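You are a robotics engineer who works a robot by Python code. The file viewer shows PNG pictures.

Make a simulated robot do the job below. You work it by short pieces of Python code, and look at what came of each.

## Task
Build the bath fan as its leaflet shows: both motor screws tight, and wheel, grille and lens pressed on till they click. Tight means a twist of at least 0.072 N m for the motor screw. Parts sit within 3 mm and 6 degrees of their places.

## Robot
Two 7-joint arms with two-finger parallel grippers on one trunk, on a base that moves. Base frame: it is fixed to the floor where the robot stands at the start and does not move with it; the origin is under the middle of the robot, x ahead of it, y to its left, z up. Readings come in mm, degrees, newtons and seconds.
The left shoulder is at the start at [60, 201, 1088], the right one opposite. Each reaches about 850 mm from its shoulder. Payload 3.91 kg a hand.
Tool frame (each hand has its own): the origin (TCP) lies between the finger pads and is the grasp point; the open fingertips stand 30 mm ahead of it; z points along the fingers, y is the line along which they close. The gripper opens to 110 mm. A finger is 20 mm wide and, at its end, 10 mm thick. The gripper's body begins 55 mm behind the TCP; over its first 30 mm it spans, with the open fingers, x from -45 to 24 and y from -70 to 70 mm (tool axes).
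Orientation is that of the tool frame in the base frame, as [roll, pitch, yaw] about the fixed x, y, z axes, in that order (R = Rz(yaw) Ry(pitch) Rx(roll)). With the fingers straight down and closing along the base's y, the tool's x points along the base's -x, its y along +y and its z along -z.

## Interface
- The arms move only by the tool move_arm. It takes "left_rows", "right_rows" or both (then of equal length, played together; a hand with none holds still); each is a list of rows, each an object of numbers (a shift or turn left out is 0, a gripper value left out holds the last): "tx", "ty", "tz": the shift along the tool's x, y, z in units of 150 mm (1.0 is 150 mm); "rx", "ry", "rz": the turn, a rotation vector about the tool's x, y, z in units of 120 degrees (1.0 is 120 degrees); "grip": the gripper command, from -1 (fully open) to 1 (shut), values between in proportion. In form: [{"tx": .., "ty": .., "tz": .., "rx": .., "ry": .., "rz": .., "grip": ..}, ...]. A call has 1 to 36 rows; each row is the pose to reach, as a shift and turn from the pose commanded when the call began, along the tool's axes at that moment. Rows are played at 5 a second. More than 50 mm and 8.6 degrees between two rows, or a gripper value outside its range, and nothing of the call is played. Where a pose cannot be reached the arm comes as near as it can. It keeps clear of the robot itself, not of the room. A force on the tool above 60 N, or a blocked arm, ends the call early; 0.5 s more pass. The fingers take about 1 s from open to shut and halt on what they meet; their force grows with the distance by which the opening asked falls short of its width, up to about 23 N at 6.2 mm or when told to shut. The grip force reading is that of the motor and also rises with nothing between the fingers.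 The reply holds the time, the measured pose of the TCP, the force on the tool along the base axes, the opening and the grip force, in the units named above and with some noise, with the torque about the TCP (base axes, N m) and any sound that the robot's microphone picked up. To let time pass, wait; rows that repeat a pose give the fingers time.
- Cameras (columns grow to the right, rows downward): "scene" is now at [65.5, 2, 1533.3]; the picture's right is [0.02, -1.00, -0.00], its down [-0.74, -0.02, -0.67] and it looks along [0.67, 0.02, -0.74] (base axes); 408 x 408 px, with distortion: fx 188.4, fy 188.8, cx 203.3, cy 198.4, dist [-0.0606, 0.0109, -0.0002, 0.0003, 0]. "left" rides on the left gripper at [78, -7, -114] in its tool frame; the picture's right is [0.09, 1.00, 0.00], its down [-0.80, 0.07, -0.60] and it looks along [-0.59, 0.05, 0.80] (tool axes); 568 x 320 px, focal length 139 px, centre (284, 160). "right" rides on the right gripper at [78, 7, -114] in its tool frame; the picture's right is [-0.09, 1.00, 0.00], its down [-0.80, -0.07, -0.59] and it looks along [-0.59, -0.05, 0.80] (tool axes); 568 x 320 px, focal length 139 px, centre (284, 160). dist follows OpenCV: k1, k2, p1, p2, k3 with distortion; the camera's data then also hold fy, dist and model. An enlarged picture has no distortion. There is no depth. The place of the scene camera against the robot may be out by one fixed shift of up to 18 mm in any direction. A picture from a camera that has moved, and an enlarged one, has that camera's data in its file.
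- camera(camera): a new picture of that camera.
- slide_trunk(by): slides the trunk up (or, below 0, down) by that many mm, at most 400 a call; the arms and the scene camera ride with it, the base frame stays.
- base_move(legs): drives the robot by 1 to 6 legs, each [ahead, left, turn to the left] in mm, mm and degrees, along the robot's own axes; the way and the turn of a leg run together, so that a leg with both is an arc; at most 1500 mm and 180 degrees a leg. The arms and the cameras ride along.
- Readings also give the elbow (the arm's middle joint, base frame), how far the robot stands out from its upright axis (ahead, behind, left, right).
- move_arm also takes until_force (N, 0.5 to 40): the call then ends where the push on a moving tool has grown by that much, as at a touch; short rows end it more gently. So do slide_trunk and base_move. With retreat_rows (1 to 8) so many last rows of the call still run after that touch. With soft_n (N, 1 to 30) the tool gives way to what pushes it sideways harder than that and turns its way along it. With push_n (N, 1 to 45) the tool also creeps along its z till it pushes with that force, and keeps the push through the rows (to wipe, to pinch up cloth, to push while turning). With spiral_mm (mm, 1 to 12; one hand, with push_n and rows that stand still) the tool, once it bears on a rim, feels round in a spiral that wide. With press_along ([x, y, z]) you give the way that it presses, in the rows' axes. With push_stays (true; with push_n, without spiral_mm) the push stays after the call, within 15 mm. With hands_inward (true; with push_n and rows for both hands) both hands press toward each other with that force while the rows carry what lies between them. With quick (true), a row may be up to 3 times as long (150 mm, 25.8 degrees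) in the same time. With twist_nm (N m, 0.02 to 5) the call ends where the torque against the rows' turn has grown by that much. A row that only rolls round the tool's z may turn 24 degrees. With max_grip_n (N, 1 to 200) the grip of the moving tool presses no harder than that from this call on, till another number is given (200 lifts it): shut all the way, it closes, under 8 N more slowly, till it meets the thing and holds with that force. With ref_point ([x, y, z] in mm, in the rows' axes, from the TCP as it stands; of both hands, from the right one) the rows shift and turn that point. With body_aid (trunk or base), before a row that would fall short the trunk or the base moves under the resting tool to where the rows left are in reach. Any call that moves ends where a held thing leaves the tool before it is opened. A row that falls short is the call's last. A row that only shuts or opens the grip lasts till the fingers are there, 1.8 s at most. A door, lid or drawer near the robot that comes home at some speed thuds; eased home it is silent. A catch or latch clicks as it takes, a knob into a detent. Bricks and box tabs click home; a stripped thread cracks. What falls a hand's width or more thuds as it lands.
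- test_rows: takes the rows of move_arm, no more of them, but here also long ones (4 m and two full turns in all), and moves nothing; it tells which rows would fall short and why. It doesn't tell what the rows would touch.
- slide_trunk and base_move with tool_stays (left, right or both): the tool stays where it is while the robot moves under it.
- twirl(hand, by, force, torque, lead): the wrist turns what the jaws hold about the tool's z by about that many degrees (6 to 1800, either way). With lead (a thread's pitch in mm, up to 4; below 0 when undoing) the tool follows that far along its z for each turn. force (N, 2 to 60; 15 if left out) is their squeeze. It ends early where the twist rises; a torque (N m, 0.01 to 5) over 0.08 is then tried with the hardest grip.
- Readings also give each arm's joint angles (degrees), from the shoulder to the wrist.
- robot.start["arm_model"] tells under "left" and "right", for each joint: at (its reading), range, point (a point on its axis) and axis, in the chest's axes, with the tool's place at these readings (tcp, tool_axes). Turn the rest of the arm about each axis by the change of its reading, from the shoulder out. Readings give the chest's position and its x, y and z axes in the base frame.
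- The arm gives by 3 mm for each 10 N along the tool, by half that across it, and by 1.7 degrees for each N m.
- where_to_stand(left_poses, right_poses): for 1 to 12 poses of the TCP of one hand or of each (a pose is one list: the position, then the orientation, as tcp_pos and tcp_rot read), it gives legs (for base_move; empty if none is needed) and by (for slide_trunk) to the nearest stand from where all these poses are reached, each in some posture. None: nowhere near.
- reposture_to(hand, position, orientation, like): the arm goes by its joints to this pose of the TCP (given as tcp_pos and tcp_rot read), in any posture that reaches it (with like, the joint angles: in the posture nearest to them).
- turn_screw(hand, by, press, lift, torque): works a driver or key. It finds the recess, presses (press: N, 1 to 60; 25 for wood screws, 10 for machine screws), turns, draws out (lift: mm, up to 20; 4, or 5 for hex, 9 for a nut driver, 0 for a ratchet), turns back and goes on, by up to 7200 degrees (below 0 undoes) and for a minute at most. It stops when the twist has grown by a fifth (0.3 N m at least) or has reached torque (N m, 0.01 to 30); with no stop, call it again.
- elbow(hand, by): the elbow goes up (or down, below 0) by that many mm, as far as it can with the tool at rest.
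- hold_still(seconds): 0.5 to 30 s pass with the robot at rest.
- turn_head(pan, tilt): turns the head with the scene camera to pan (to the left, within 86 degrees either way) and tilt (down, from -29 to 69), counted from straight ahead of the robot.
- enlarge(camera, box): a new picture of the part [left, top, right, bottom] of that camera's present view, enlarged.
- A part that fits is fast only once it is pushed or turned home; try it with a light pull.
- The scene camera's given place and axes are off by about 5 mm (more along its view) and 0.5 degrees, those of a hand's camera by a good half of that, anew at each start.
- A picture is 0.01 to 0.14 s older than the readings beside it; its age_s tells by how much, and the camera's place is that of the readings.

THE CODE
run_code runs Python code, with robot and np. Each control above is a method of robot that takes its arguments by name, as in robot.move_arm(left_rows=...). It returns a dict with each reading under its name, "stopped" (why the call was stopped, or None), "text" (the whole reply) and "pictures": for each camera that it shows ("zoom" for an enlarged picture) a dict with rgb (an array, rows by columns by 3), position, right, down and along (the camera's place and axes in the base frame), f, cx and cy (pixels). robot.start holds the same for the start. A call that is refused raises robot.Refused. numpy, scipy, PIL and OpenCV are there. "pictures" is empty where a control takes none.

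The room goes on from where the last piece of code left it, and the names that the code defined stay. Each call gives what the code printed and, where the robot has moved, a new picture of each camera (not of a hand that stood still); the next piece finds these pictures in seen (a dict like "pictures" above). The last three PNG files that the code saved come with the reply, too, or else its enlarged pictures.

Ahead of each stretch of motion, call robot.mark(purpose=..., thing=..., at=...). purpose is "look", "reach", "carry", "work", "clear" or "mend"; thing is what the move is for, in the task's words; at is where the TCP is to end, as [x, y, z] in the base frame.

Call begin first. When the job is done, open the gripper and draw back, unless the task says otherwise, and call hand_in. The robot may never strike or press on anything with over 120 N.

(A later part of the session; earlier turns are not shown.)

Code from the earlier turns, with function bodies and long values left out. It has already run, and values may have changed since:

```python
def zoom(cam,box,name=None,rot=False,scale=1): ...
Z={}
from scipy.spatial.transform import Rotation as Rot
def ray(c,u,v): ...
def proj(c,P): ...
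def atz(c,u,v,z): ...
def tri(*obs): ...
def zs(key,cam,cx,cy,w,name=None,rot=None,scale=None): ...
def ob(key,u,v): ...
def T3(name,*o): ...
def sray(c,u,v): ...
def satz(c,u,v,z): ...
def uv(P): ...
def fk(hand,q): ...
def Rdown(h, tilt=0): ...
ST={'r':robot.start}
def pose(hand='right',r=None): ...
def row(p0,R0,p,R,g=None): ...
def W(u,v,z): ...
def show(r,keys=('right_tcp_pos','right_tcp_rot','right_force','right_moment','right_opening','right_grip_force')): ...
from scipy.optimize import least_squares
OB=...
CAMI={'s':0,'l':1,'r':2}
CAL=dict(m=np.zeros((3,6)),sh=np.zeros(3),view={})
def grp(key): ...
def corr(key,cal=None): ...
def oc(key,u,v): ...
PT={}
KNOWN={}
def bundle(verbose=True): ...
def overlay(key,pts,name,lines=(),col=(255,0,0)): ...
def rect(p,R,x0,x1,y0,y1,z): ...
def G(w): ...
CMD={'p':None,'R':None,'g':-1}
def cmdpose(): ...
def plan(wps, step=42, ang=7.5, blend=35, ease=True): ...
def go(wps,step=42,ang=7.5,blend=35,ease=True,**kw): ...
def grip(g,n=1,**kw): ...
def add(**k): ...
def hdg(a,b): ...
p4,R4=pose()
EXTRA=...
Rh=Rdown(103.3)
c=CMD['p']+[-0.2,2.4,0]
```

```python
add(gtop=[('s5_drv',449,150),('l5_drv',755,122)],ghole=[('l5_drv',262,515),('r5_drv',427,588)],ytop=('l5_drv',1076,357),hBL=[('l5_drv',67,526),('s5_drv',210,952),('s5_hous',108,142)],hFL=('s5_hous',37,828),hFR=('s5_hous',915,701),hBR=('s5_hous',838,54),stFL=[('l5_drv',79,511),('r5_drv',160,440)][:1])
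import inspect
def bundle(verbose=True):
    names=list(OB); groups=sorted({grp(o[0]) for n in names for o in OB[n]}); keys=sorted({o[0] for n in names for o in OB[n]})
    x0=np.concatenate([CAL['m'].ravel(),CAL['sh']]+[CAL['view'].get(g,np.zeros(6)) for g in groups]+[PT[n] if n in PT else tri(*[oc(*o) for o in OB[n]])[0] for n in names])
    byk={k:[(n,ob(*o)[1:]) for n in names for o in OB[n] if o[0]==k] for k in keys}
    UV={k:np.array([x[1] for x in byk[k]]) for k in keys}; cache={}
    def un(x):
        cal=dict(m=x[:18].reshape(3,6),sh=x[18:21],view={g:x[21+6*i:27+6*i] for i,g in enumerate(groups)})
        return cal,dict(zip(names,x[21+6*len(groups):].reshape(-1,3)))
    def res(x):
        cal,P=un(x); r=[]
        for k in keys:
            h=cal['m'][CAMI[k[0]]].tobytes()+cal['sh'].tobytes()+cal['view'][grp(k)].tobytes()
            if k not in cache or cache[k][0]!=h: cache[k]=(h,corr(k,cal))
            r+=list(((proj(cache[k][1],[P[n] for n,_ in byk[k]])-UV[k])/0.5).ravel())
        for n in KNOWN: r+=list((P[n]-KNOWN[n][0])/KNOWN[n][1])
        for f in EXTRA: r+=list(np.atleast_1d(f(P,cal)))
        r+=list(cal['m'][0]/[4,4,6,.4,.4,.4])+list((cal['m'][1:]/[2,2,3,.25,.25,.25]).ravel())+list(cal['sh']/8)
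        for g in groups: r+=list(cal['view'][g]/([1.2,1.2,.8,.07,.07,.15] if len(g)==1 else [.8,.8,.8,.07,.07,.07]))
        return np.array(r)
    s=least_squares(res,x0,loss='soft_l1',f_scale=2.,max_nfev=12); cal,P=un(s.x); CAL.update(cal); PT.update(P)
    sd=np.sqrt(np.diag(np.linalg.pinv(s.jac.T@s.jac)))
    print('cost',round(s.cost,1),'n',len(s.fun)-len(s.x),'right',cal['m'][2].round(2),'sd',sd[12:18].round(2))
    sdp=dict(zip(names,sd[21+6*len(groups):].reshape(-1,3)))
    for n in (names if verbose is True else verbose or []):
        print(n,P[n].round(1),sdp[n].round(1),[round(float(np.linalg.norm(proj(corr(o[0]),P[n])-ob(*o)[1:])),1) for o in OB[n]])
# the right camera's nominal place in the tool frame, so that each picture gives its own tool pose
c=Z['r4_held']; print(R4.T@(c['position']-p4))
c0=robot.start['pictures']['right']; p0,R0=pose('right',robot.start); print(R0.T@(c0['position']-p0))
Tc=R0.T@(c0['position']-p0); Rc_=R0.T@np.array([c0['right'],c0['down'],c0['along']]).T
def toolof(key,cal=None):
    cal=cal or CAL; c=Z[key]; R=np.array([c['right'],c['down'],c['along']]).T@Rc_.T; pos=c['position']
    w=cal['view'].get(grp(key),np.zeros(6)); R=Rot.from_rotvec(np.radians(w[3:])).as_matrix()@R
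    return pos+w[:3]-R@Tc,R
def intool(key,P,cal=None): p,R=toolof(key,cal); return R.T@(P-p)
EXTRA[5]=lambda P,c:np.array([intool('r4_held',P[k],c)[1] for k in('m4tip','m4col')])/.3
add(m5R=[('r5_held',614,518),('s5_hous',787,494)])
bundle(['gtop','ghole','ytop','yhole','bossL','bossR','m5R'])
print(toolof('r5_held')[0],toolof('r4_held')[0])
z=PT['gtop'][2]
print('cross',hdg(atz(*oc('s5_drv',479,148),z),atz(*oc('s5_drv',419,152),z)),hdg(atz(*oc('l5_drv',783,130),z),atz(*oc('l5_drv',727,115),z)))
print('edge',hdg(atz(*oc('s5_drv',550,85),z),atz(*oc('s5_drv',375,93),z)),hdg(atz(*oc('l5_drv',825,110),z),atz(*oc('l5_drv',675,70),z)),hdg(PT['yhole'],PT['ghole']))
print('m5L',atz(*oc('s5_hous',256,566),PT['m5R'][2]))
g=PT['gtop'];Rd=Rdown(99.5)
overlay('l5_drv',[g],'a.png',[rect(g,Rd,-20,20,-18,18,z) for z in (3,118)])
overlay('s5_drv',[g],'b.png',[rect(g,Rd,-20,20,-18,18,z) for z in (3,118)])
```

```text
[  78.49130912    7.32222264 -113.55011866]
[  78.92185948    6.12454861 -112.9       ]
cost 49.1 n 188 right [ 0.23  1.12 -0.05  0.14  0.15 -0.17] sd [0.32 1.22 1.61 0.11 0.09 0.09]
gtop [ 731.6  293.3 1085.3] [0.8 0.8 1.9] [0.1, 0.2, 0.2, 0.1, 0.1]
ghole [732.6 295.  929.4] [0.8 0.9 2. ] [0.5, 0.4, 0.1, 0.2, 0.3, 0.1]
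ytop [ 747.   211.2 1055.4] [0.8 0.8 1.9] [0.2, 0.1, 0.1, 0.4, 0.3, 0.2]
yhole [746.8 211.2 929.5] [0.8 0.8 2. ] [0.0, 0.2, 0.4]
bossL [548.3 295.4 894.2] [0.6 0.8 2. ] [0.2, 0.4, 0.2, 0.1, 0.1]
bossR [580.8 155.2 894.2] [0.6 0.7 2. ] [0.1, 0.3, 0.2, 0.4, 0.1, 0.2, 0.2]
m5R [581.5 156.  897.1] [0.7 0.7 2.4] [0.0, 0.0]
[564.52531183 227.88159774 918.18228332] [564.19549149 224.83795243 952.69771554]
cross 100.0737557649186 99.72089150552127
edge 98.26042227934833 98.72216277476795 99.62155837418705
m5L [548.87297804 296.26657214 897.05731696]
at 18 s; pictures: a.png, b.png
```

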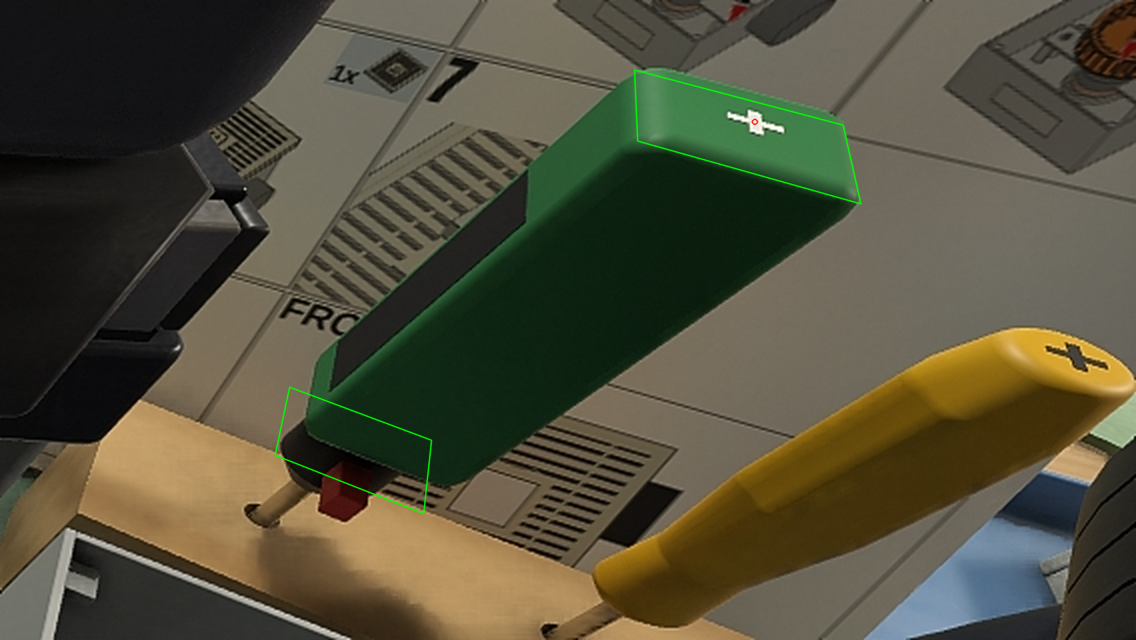

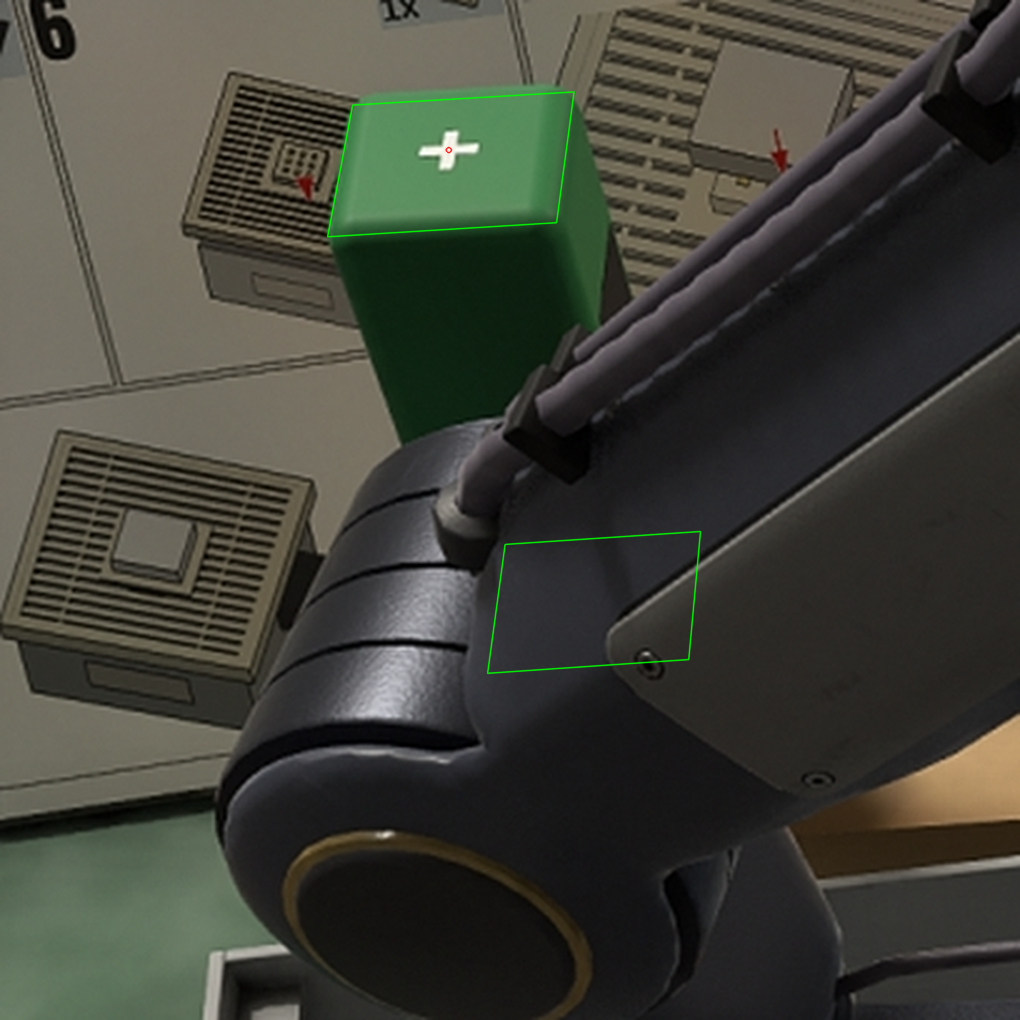

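```python
Tc=np.array([78,7,-113.6])
def campose(n=3):
    ps=[];Rs=[]
    for i in range(n):
        c=robot.camera(camera='right')['pictures']['right']; R=np.array([c['right'],c['down'],c['along']]).T@Rc_.T
        R=Rot.from_matrix(R); Rs.append(R); ps.append(c['position']-R.as_matrix()@Tc)
    return np.mean(ps,0),Rot.concatenate(Rs).mean().as_matrix()
p,R=campose(); print(p,Rot.from_matrix(R).as_euler('xyz',degrees=True))
CMD['p']=np.array([565.4,227.55,p[2]]); CMD['R']=Rh
robot.mark(purpose='carry',thing='motor',at=[564.9,226.8,917])
tgt=CMD['p']+[-0.5,-0.8,-1.6]
r=go([(tgt,Rh)],ease=False)
robot.mark(purpose='clear',thing='motor',at=[564.9,226.8,917])
r=grip(G(70))
Rd=Rdown(99.5); PD=np.array([731.9,293.7,1036.])
robot.mark(purpose='reach',thing='electric driver',at=list(PD))
r=go([([565,227,1000],Rh),([610,245,1150],Rh),([PD[0],PD[1],1150],Rd),(PD,Rd)],blend=40)
if not r['stopped'] and abs(r['right_force'][2])<2: r=grip(1)
zs('s6_hous','scene',160,226,72,'a.png')
zs('r6_drv','right',284,125,200,'b.png')
zs('l6_drv','left',110,195,200,'c.png')
```

```text
[565.43462585 227.68779844 917.90547255] [-179.78467801    0.27695787  -76.90297541]
1 rows
stopped: None {'tcp_pos': [565.0, 228.0, 918.9], 'tcp_rot': [-179.9, 0.1, -76.7], 'force': [-0.1, 0.7, -2.1], 'moment': [0.0, -0.03, 0.02], 'opening': 55.5, 'grip_force': 23.4}
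   right joints allow a turn about the tool's z of : [270.0, -170.0]
  err [0.1 1.2 2.6]
stopped: None {'tcp_pos': [564.6, 226.3, 916.1], 'tcp_rot': [-179.9, 0.1, -76.7], 'force': [-0.1, 0.2, 0.5], 'moment': [-0.01, 0.01, -0.02], 'opening': 69.5, 'grip_force': 0.1}
   left_mean force : [-0.18, 0.0, 0.28]
   right_mean force : [0.17, 0.47, 0.29]
   right joints allow a turn about the tool's z of : [270.0, -170.0]
14 rows
stopped: None {'tcp_pos': [730.9, 293.6, 1035.7], 'tcp_rot': [179.9, -0.1, -80.5], 'force': [-0.3, -0.2, 0.5], 'moment': [0.0, -0.02, -0.01], 'opening': 69.5, 'grip_force': 0.0}
   right joints allow a turn about the tool's z of : [250.0, -140.0]
  err [-1.  -0.1 -0.3]
stopped: None {'tcp_pos': [730.6, 293.2, 1037.0], 'tcp_rot': [-179.8, -0.1, -80.5], 'force': [0.9, 0.7, 0.3], 'moment': [0.1, -0.16, 0.01], 'opening': 41.9, 'grip_force': 23.2}
   left_mean force : [-0.15, 0.09, 0.07]
   right_mean force : [0.41, 0.21, 0.05]
   right joints allow a turn about the tool's z of : [250.0, -140.0]
at 24 s; pictures: scene, right, a.png, b.png, c.png
```

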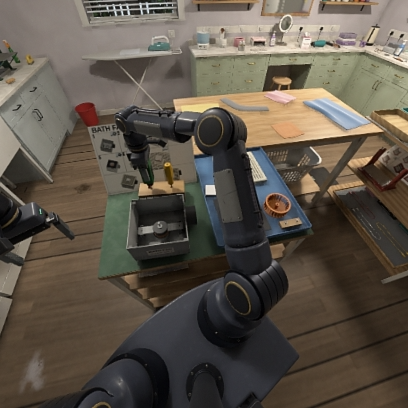

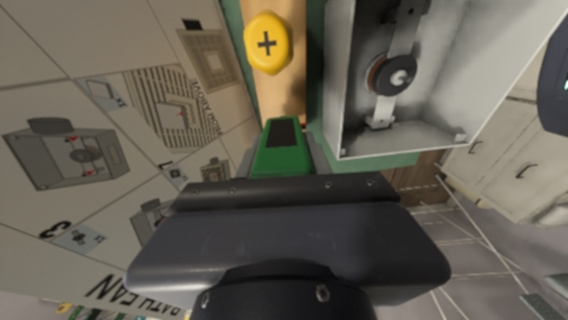

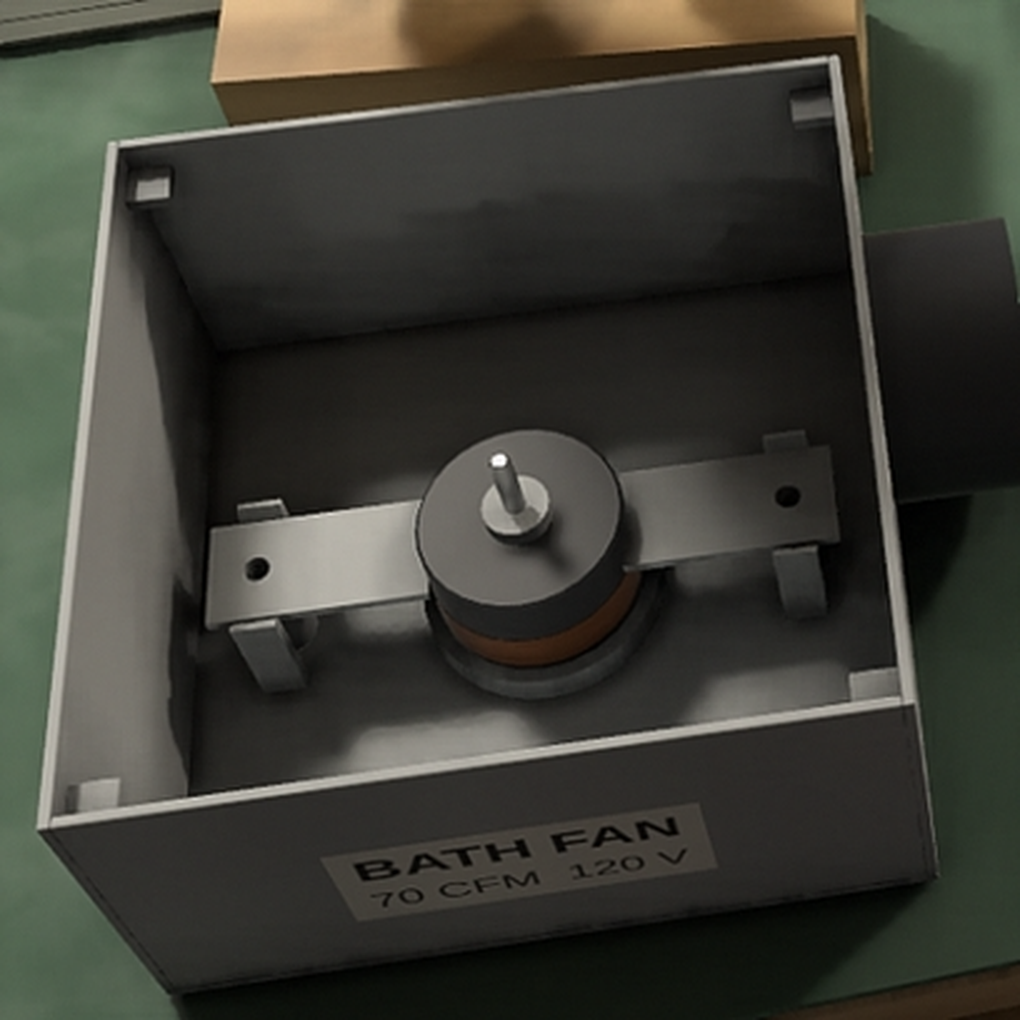

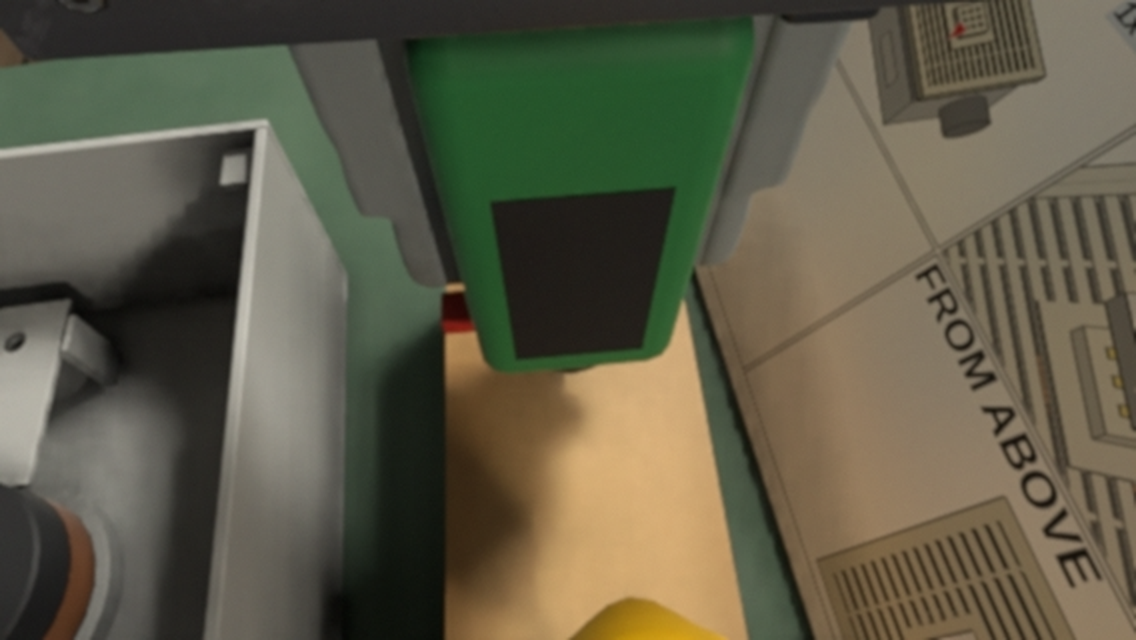

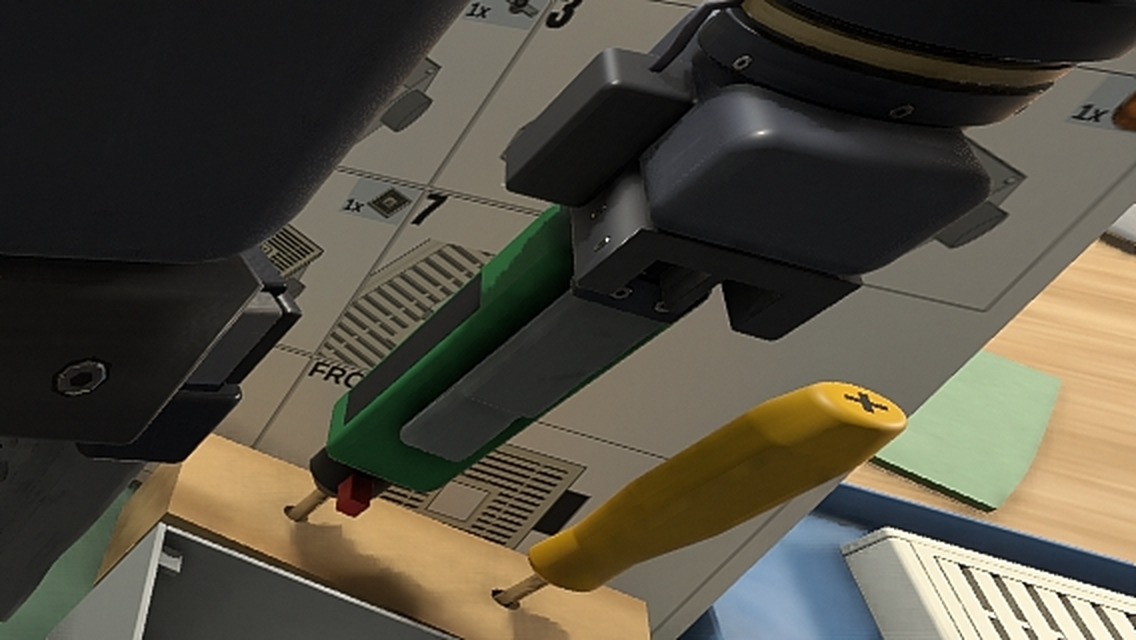

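```python
zs('r6_hous','right',400,80,284)
zs('l6_hous','left',140,85,160)
pD,RD=campose(); print(pD)
robot.mark(purpose='carry',thing='electric driver',at=[631,-264,1050])
r=go([(PD+[0,0,85],Rd),(PD+[-20,-12,120],Rd)],step=28)
zs('l7_tip','left',130,170,120,'a.png')
zs('s7_tip','scene',148,180,50,'b.png')
zs('r7_tip','right',284,112,90,'c.png')
```

```text
[ 731.59919115  293.42174617 1034.94524967]
7 rows
stopped: None {'tcp_pos': [711.9, 281.7, 1156.8], 'tcp_rot': [179.9, -0.2, -80.4], 'force': [0.3, 0.4, -3.5], 'moment': [-0.03, 0.02, 0.0], 'opening': 41.9, 'grip_force': 22.7}
   right joints allow a turn about the tool's z of : [230.0, -140.0]
  err [0.  0.  0.8]
at 26 s; pictures: scene, right, a.png, b.png, c.png
```

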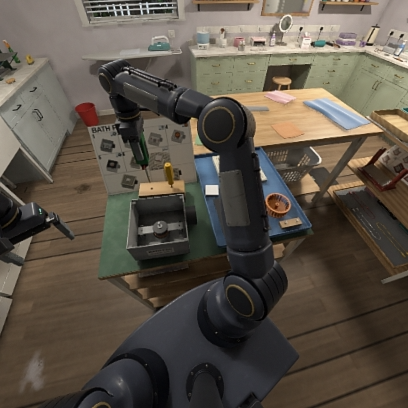

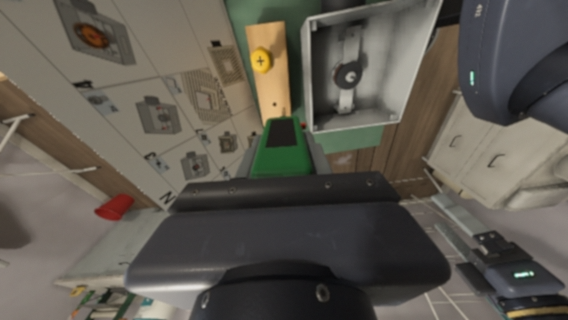

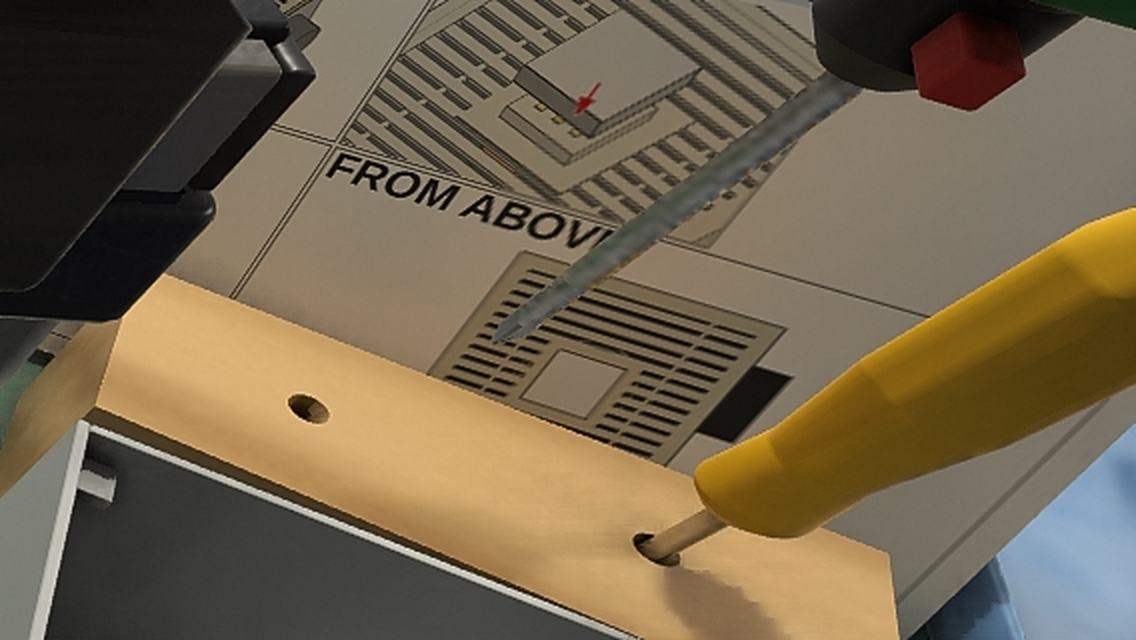

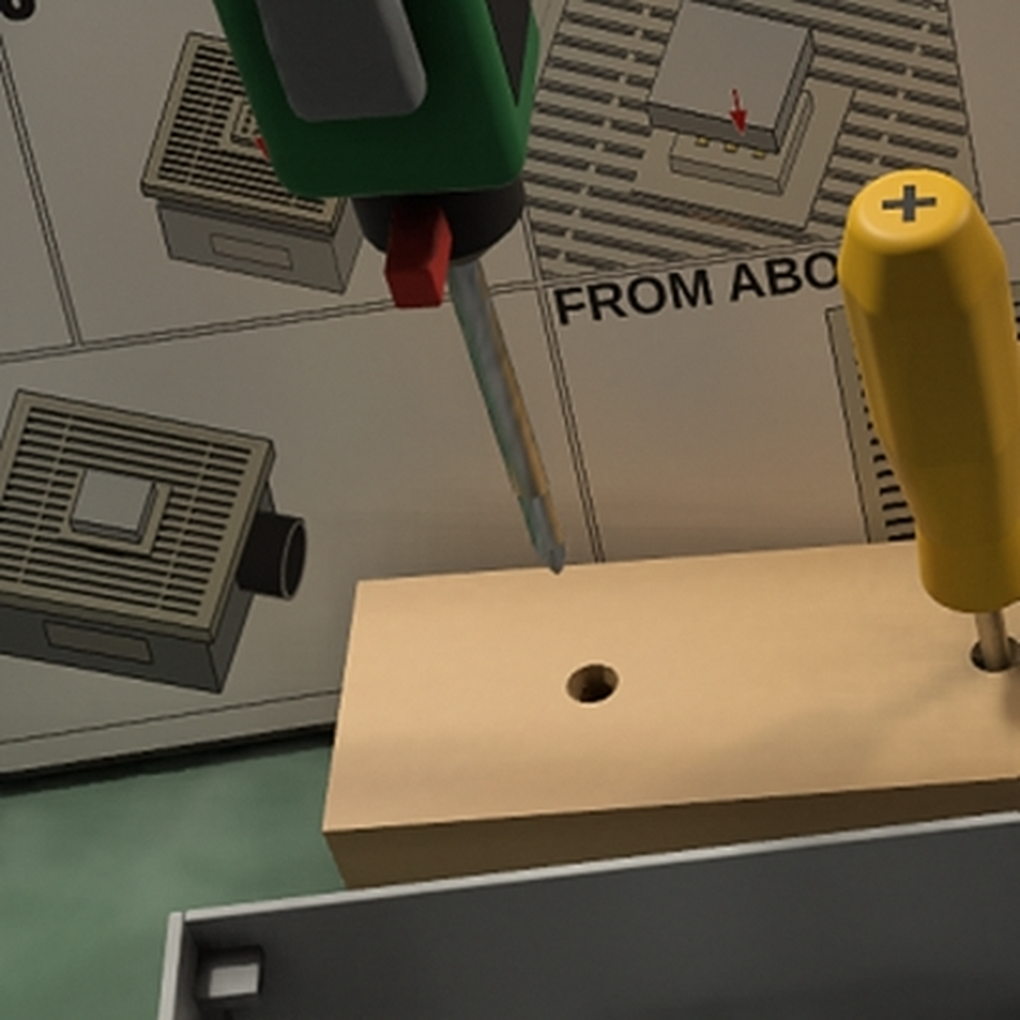

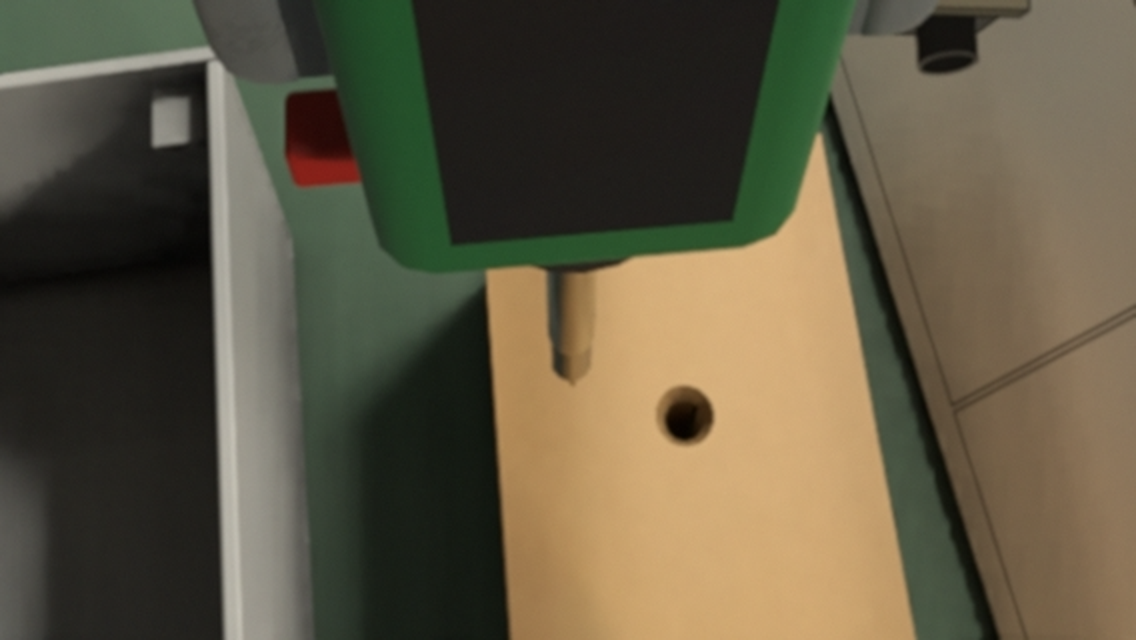

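```python
zs('r7_hous','right',365,70,240,'a.png')
OB['ghole']=[('l7_tip',308,408),('s7_tip',593,683),('r7_tip',685,415)]
add(tip7=[('l7_tip',496,341),('s7_tip',557,574),('r7_tip',573,385)],ytop=('s7_tip',909,203),hBL=[('l7_tip',81,420),('s7_tip',169,912),('r7_tip',224,46)],stFL=[('s7_tip',323,832),('l7_tip',95,404)],yhole=('l7_tip',657,550))
bundle(['tip7','ghole','screw1','screw2','bossL','bossR'])
print(toolof('r7_tip')[0],CMD['p']); print('tip',intool('r7_tip',PT['tip7']),CMD['R'].T@(PT['tip7']-CMD['p']))
for h in (99.5,60,20):
    rows,_,_,_=plan([(W(620,0,1165),Rdown((h+99.5)/2)),([631,-264,1130],Rdown(h)),([631,-264,1075],Rdown(h))]); print(h,len(rows),robot.test_rows(right_rows=rows)['text'])
print(ST['r']['right_joint angles'])
```

```text
cost 70.7 n 199 right [-0.33  1.43  0.07  0.19  0.15 -0.19] sd [0.33 1.24 1.61 0.11 0.09 0.1 ]
tip7 [711.3 283.5 986.8] [0.6 0.8 2. ] [1.2, 1.2, 1.2]
ghole [731.4 294.8 929.8] [0.7 0.8 2. ] [0.3, 1.0, 0.4]
screw1 [ 629.6 -263.4  889.5] [1.2 0.9 2.3] [0.2, 0.6, 0.3, 0.4]
screw2 [ 643.5 -311.2  889.5] [1.3 1.  2.3] [0.2, 0.2, 0.0, 0.2]
bossL [548.3 295.4 894.1] [0.6 0.7 2. ] [0.2, 0.3, 0.2, 0.1, 0.2]
bossR [580.9 155.1 894.1] [0.6 0.6 2. ] [0.1, 0.2, 0.2, 0.5, 0.1, 0.2, 0.1]
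[ 711.39763975  283.10936436 1156.54090799] [ 711.9  281.7 1156. ]
tip [-1.00655280e+00 -2.28300695e-02  1.69767452e+02] [ -1.89422509   0.31474612 169.23777548]
99.5 18 every row is in reach
60 18 every row is in reach
20 19 every row is in reach
[-4.2, 40.8, 20.1, 52.3, -32.0, 95.6, -40.5]
at 26 s; pictures: scene, a.png
```

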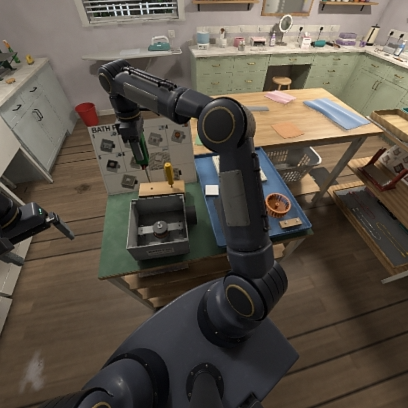

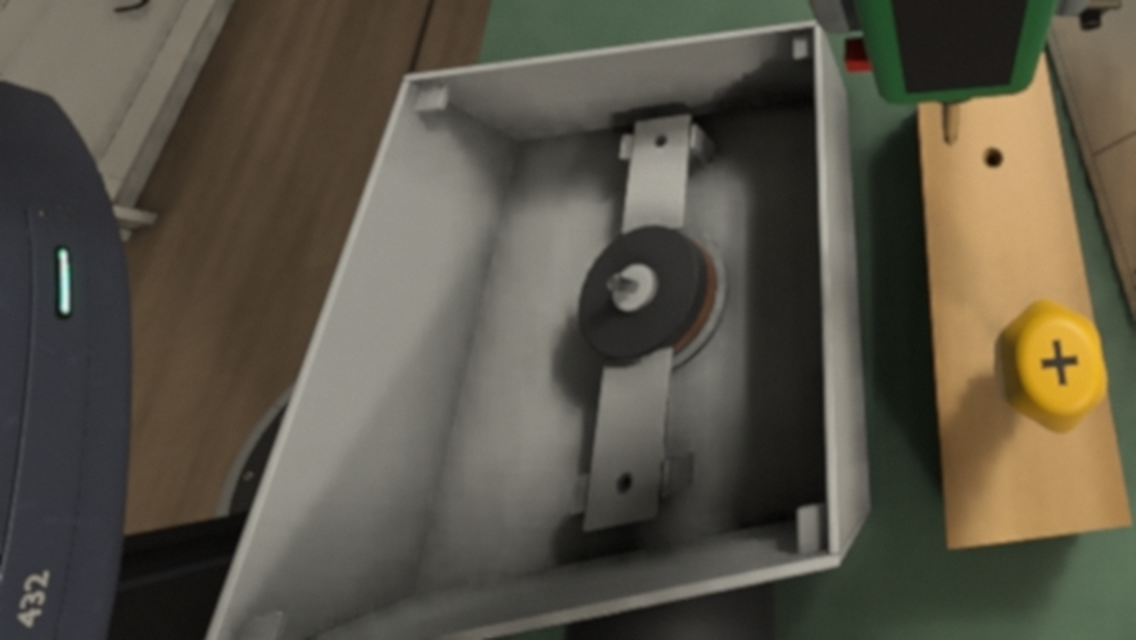

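```python
TIP=np.array([-1.3,0.1,169.6])
add(holeL=[('r7_hous',661,140),('s6_hous',257,569)],holeR=[('r7_hous',625,482),('s6_hous',788,496)],ytop=('r7_hous',1059,362),hFL=[('r7_hous',405,75),('s6_hous',38,830)],hBR=[('r7_hous',838,565),('s6_hous',839,56)],hBL=('s6_hous',108,143),hFR=('s6_hous',916,703),
    col=[('r7_hous',632,286),('s6_hous',515,505)],shaft=[('r7_hous',613,284),('s6_hous',498,460)])
def tcp_for(P,R,off=TIP): return np.array(P,float)-R@off
t=tcp_for(PT['screw1']+[0,0,7],Rd)
robot.mark(purpose='reach',thing='motor screw',at=list(t))
r=go([([640,130,1158],Rd),([t[0],t[1]+25,1125],Rd),(t,Rd)],blend=50)
zs('r8_tip','right',284,105,90,'a.png')
zs('s8_tip','scene',286,215,40,'b.png')
zs('r8_wheel','right',250,110,200,'c.png')
```

```text
17 rows
stopped: None {'tcp_pos': [631.6, -265.1, 1068.1], 'tcp_rot': [-180.0, 0.0, -80.6], 'force': [0.4, -1.2, -3.4], 'moment': [-0.01, 0.0, 0.01], 'opening': 41.9, 'grip_force': 23.4}
   right joints allow a turn about the tool's z of : [290.0, -50.0]
  err [ 1.7 -0.5  2. ]
at 30 s; pictures: scene, right, a.png, b.png, c.png
```

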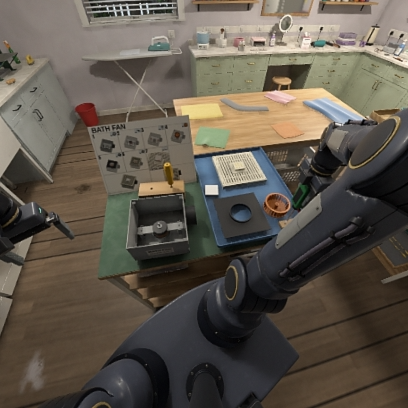

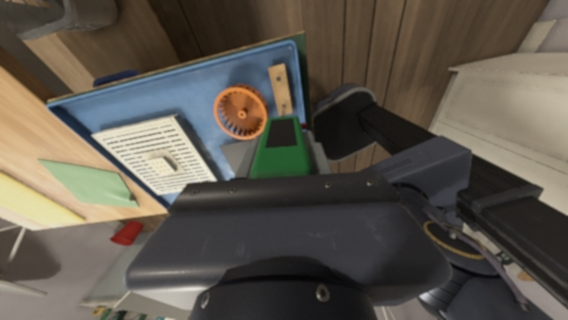

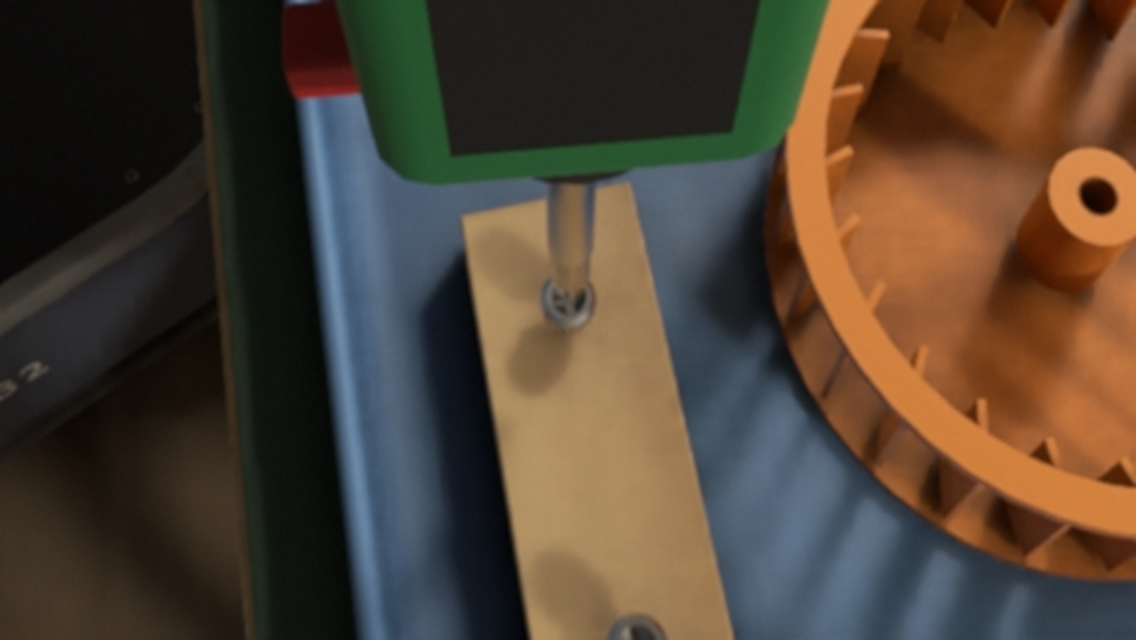

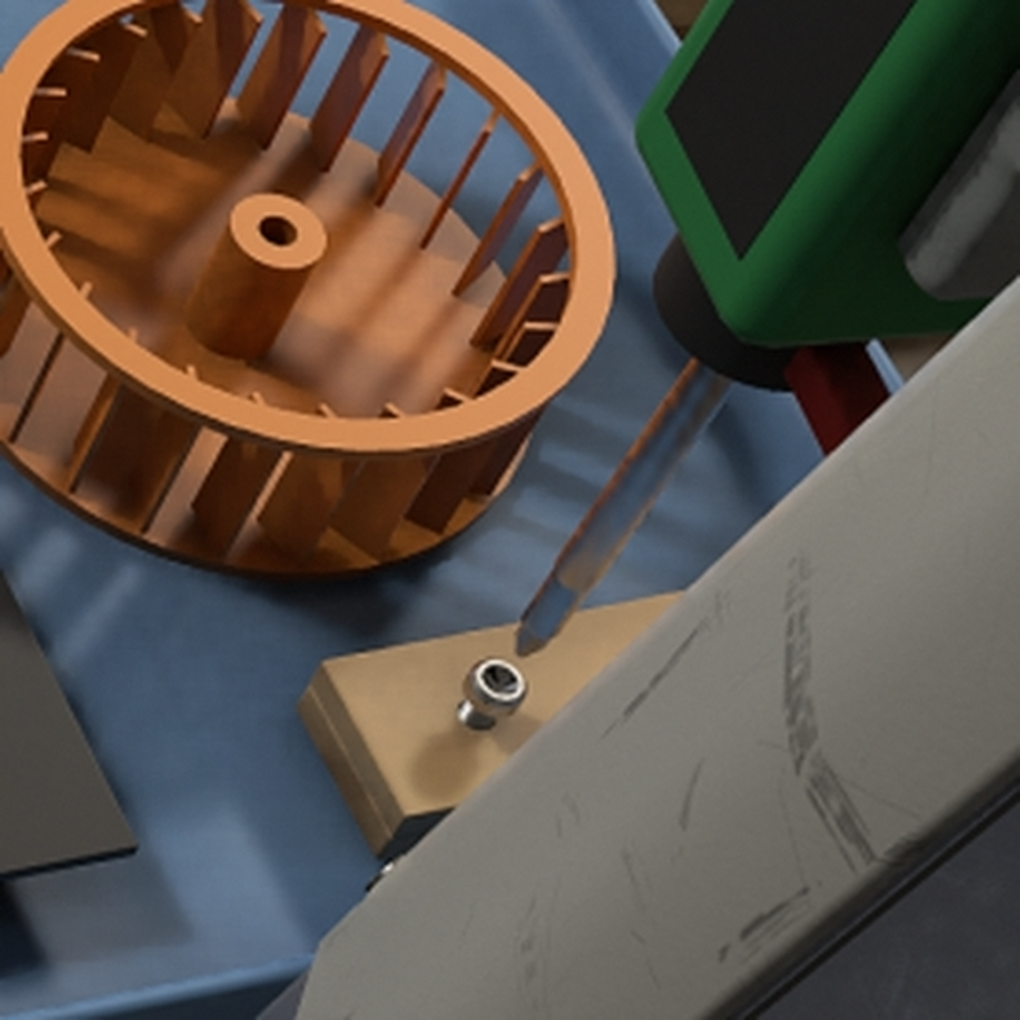

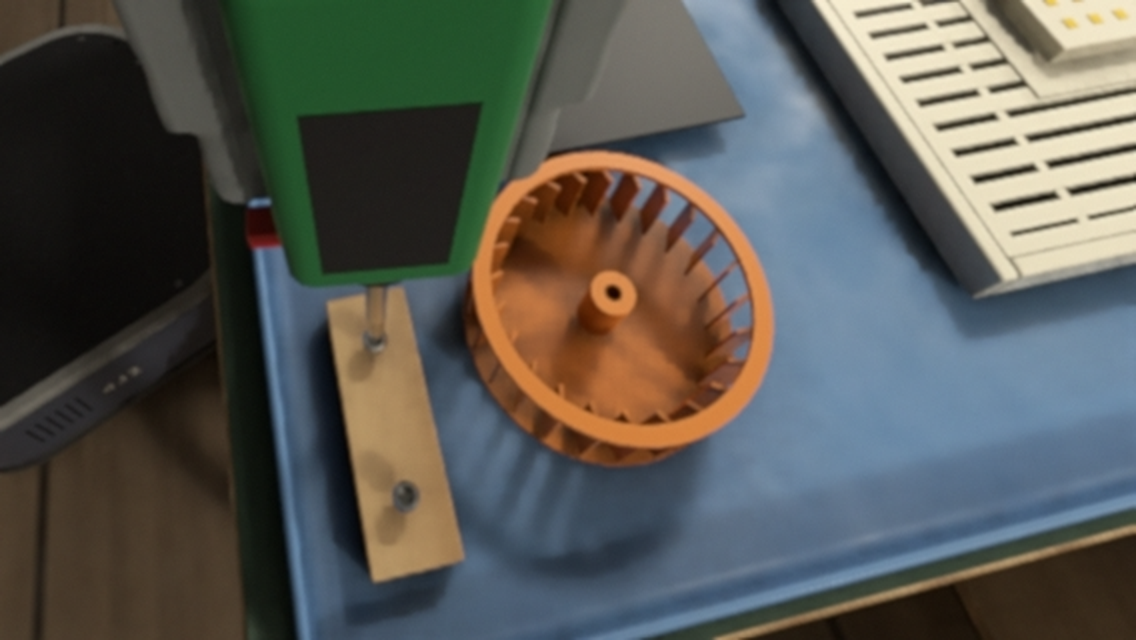

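```python
add(screw1=[('r8_tip',568,301),('s8_tip',499,680)],screw2=('r8_wheel',405,495),hub=[('r8_tip',1098,195),('s8_tip',278,231)],tip8=[('r8_tip',572,298),('s8_tip',521,656)],plFR=('s8_tip',137,849),plBR=[('r8_wheel',745,116),('s1_motor',770,756),('s_motor',920,685)])
bundle(['tip8','screw1','screw2','hub','holeL','holeR','col','shaft','bossL','bossR'])
print(PT['tip8']-PT['screw1'],intool('r8_tip',PT['tip8']),toolof('r8_tip')[0],CMD['p'])
```

```text
cost 82.3 n 233 right [-0.49  1.39 -0.05  0.25  0.13 -0.22] sd [0.31 1.21 1.58 0.09 0.08 0.09]
tip8 [ 630.9 -265.6  895.4] [0.7 0.7 2.1] [0.1, 0.2]
screw1 [ 630.1 -264.2  888.9] [0.7 0.7 2.1] [0.3, 0.7, 0.2, 0.4, 0.4, 0.4]
screw2 [ 643.8 -311.9  888.9] [0.8 0.8 2.1] [0.2, 0.1, 0.1, 0.3, 0.5]
hub [ 715.3 -242.   893.8] [0.8 0.7 2.1] [0.3, 0.1, 0.2, 0.2, 0.5, 0.5]
holeL [548.8 295.9 896.6] [0.7 0.8 2.1] [0.4, 0.3]
holeR [581.9 155.6 896.1] [0.6 0.6 2.1] [0.1, 0.1]
col [564.9 225.6 911.9] [0.6 0.7 2.1] [0.2, 0.2]
shaft [565.3 225.4 934.7] [0.6 0.7 2. ] [1.1, 0.7]
bossL [548.4 294.9 893.7] [0.6 0.7 2. ] [0.2, 0.3, 0.2, 0.2, 0.3]
bossR [581.1 154.6 893.7] [0.5 0.6 2. ] [0.1, 0.2, 0.3, 0.5, 0.1, 0.2, 0.1]
[ 0.72427876 -1.3457035   6.51717442] [-4.21720544e-01 -1.24187326e-01  1.71233825e+02] [ 630.28783289 -266.23295834 1066.67423329] [ 629.91824538 -264.64541056 1066.06048082]
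at 30 s; pictures: none, as the robot has not moved
```

```python
robot.mark(purpose='work',thing='motor screw',at=list(CMD['p']+[0,0,11]))
r=robot.turn_screw(hand='right',by=360,press=6,lift=20); show(r); CMD['p']=None; print(r['text'][:600])
zs('r9_tip','right',284,105,90,'a.png')
zs('s9_tip','scene',286,215,40,'b.png')
```

```text
stopped: nothing hangs on the bit {'tcp_pos': [630.9, -265.6, 1097.3], 'tcp_rot': [-179.4, -0.7, -146.4], 'force': [-0.5, 0.8, -3.4], 'moment': [0.01, -0.02, 0.01], 'opening': 41.9, 'grip_force': 22.5}
   left_mean force : [-0.1, -0.06, -0.14]
   right_mean force : [0.05, -0.08, -3.24]
   turned : 0.0
time_s: 133.1
left_tcp_pos: [372.9, 434.8, 1128.9]
left_tcp_rot: [180.0, -0.1, -140.2]
left_force: [-0.5, -0.2, 0.1]
left_mean force: [-0.1, -0.06, -0.14]
left_moment: [-0.02, -0.02, 0.03]
left_opening: 109.9
left_grip_force: 0.0
left_joint angles: [-20.4, 14.0, -1.9, 96.6, -19.0, 76.8, 24.2]
left_elbow: [77.7, 354.9, 1407.4]
right_tcp_pos: [630.9, -265.6, 1097.3]
right_tcp_rot: [-179.4, -0.7, -146.4]
right_force: [-0.5, 0.8, -3.4]
right_mean force: [0.05, -0.08, -3.24]
right_moment: [0.01, -0.02, 0.01]
right_opening: 41.9
right_grip_force: 22.5
right_joint angles: [37.3, -9.1, -25.0, 101.3, -
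at 133 s; pictures: scene, right, a.png, b.png
```

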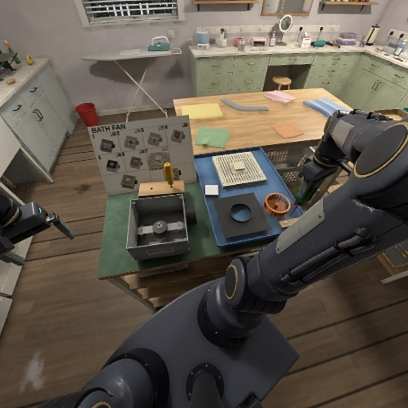

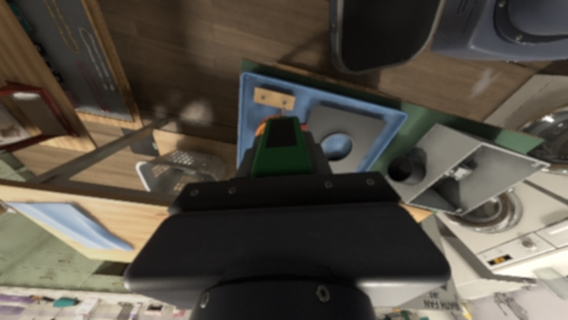

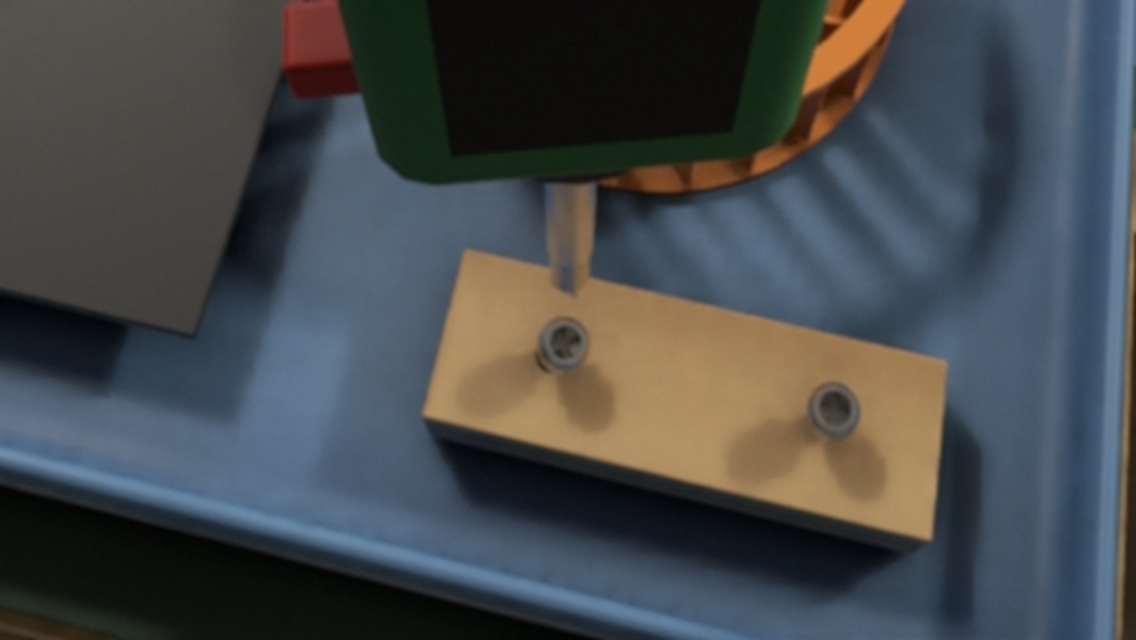

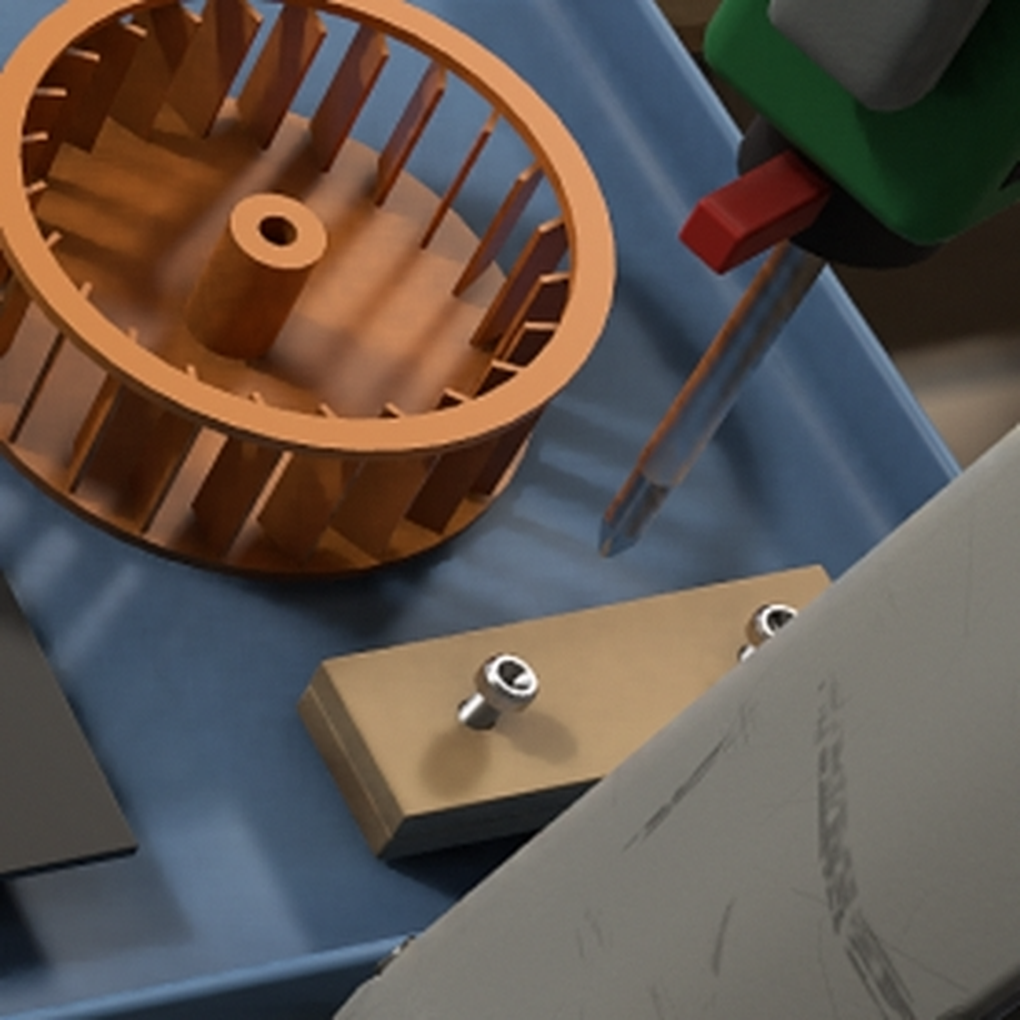

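```python
print(r['text'][560:])
zs('r9_z','right',272,101,40,'a.png')
zs('s9_z','scene',287,220,14,'b.png')
zs('r9_z2','right',284,106,20,'c.png')
print(campose())
```

```text
int angles: [37.3, -9.1, -25.0, 101.3, -14.8, 69.3, -53.3]
right_elbow: [357.6, -162.4, 1414.1]
trunk travel left (down, up): [-532.0, 58.0]
robot x, y, heading: [158.7, 43.4, 39.7]
stands out: [464.0, 287.0, 356.0, 598.0]
chest position: [159.8, 45.3, 1088.2]
chest axes: [[0.7686, 0.6397, -0.0009], [-0.6397, 0.7686, 0.0008], [0.0012, 0.0, 1.0]]
head pan, tilt: [-35.9, 52.0]
turned: 0.0
stopped: nothing hangs on the bit
(array([ 630.02474236, -266.46954518, 1096.51081451]), array([[-0.83407176, -0.5516388 , -0.00435146],
       [-0.55151183,  0.83400819, -0.01628002],
       [ 0.01260985, -0.01117882, -0.999858  ]]))
at 133 s; pictures: a.png, b.png, c.png
```

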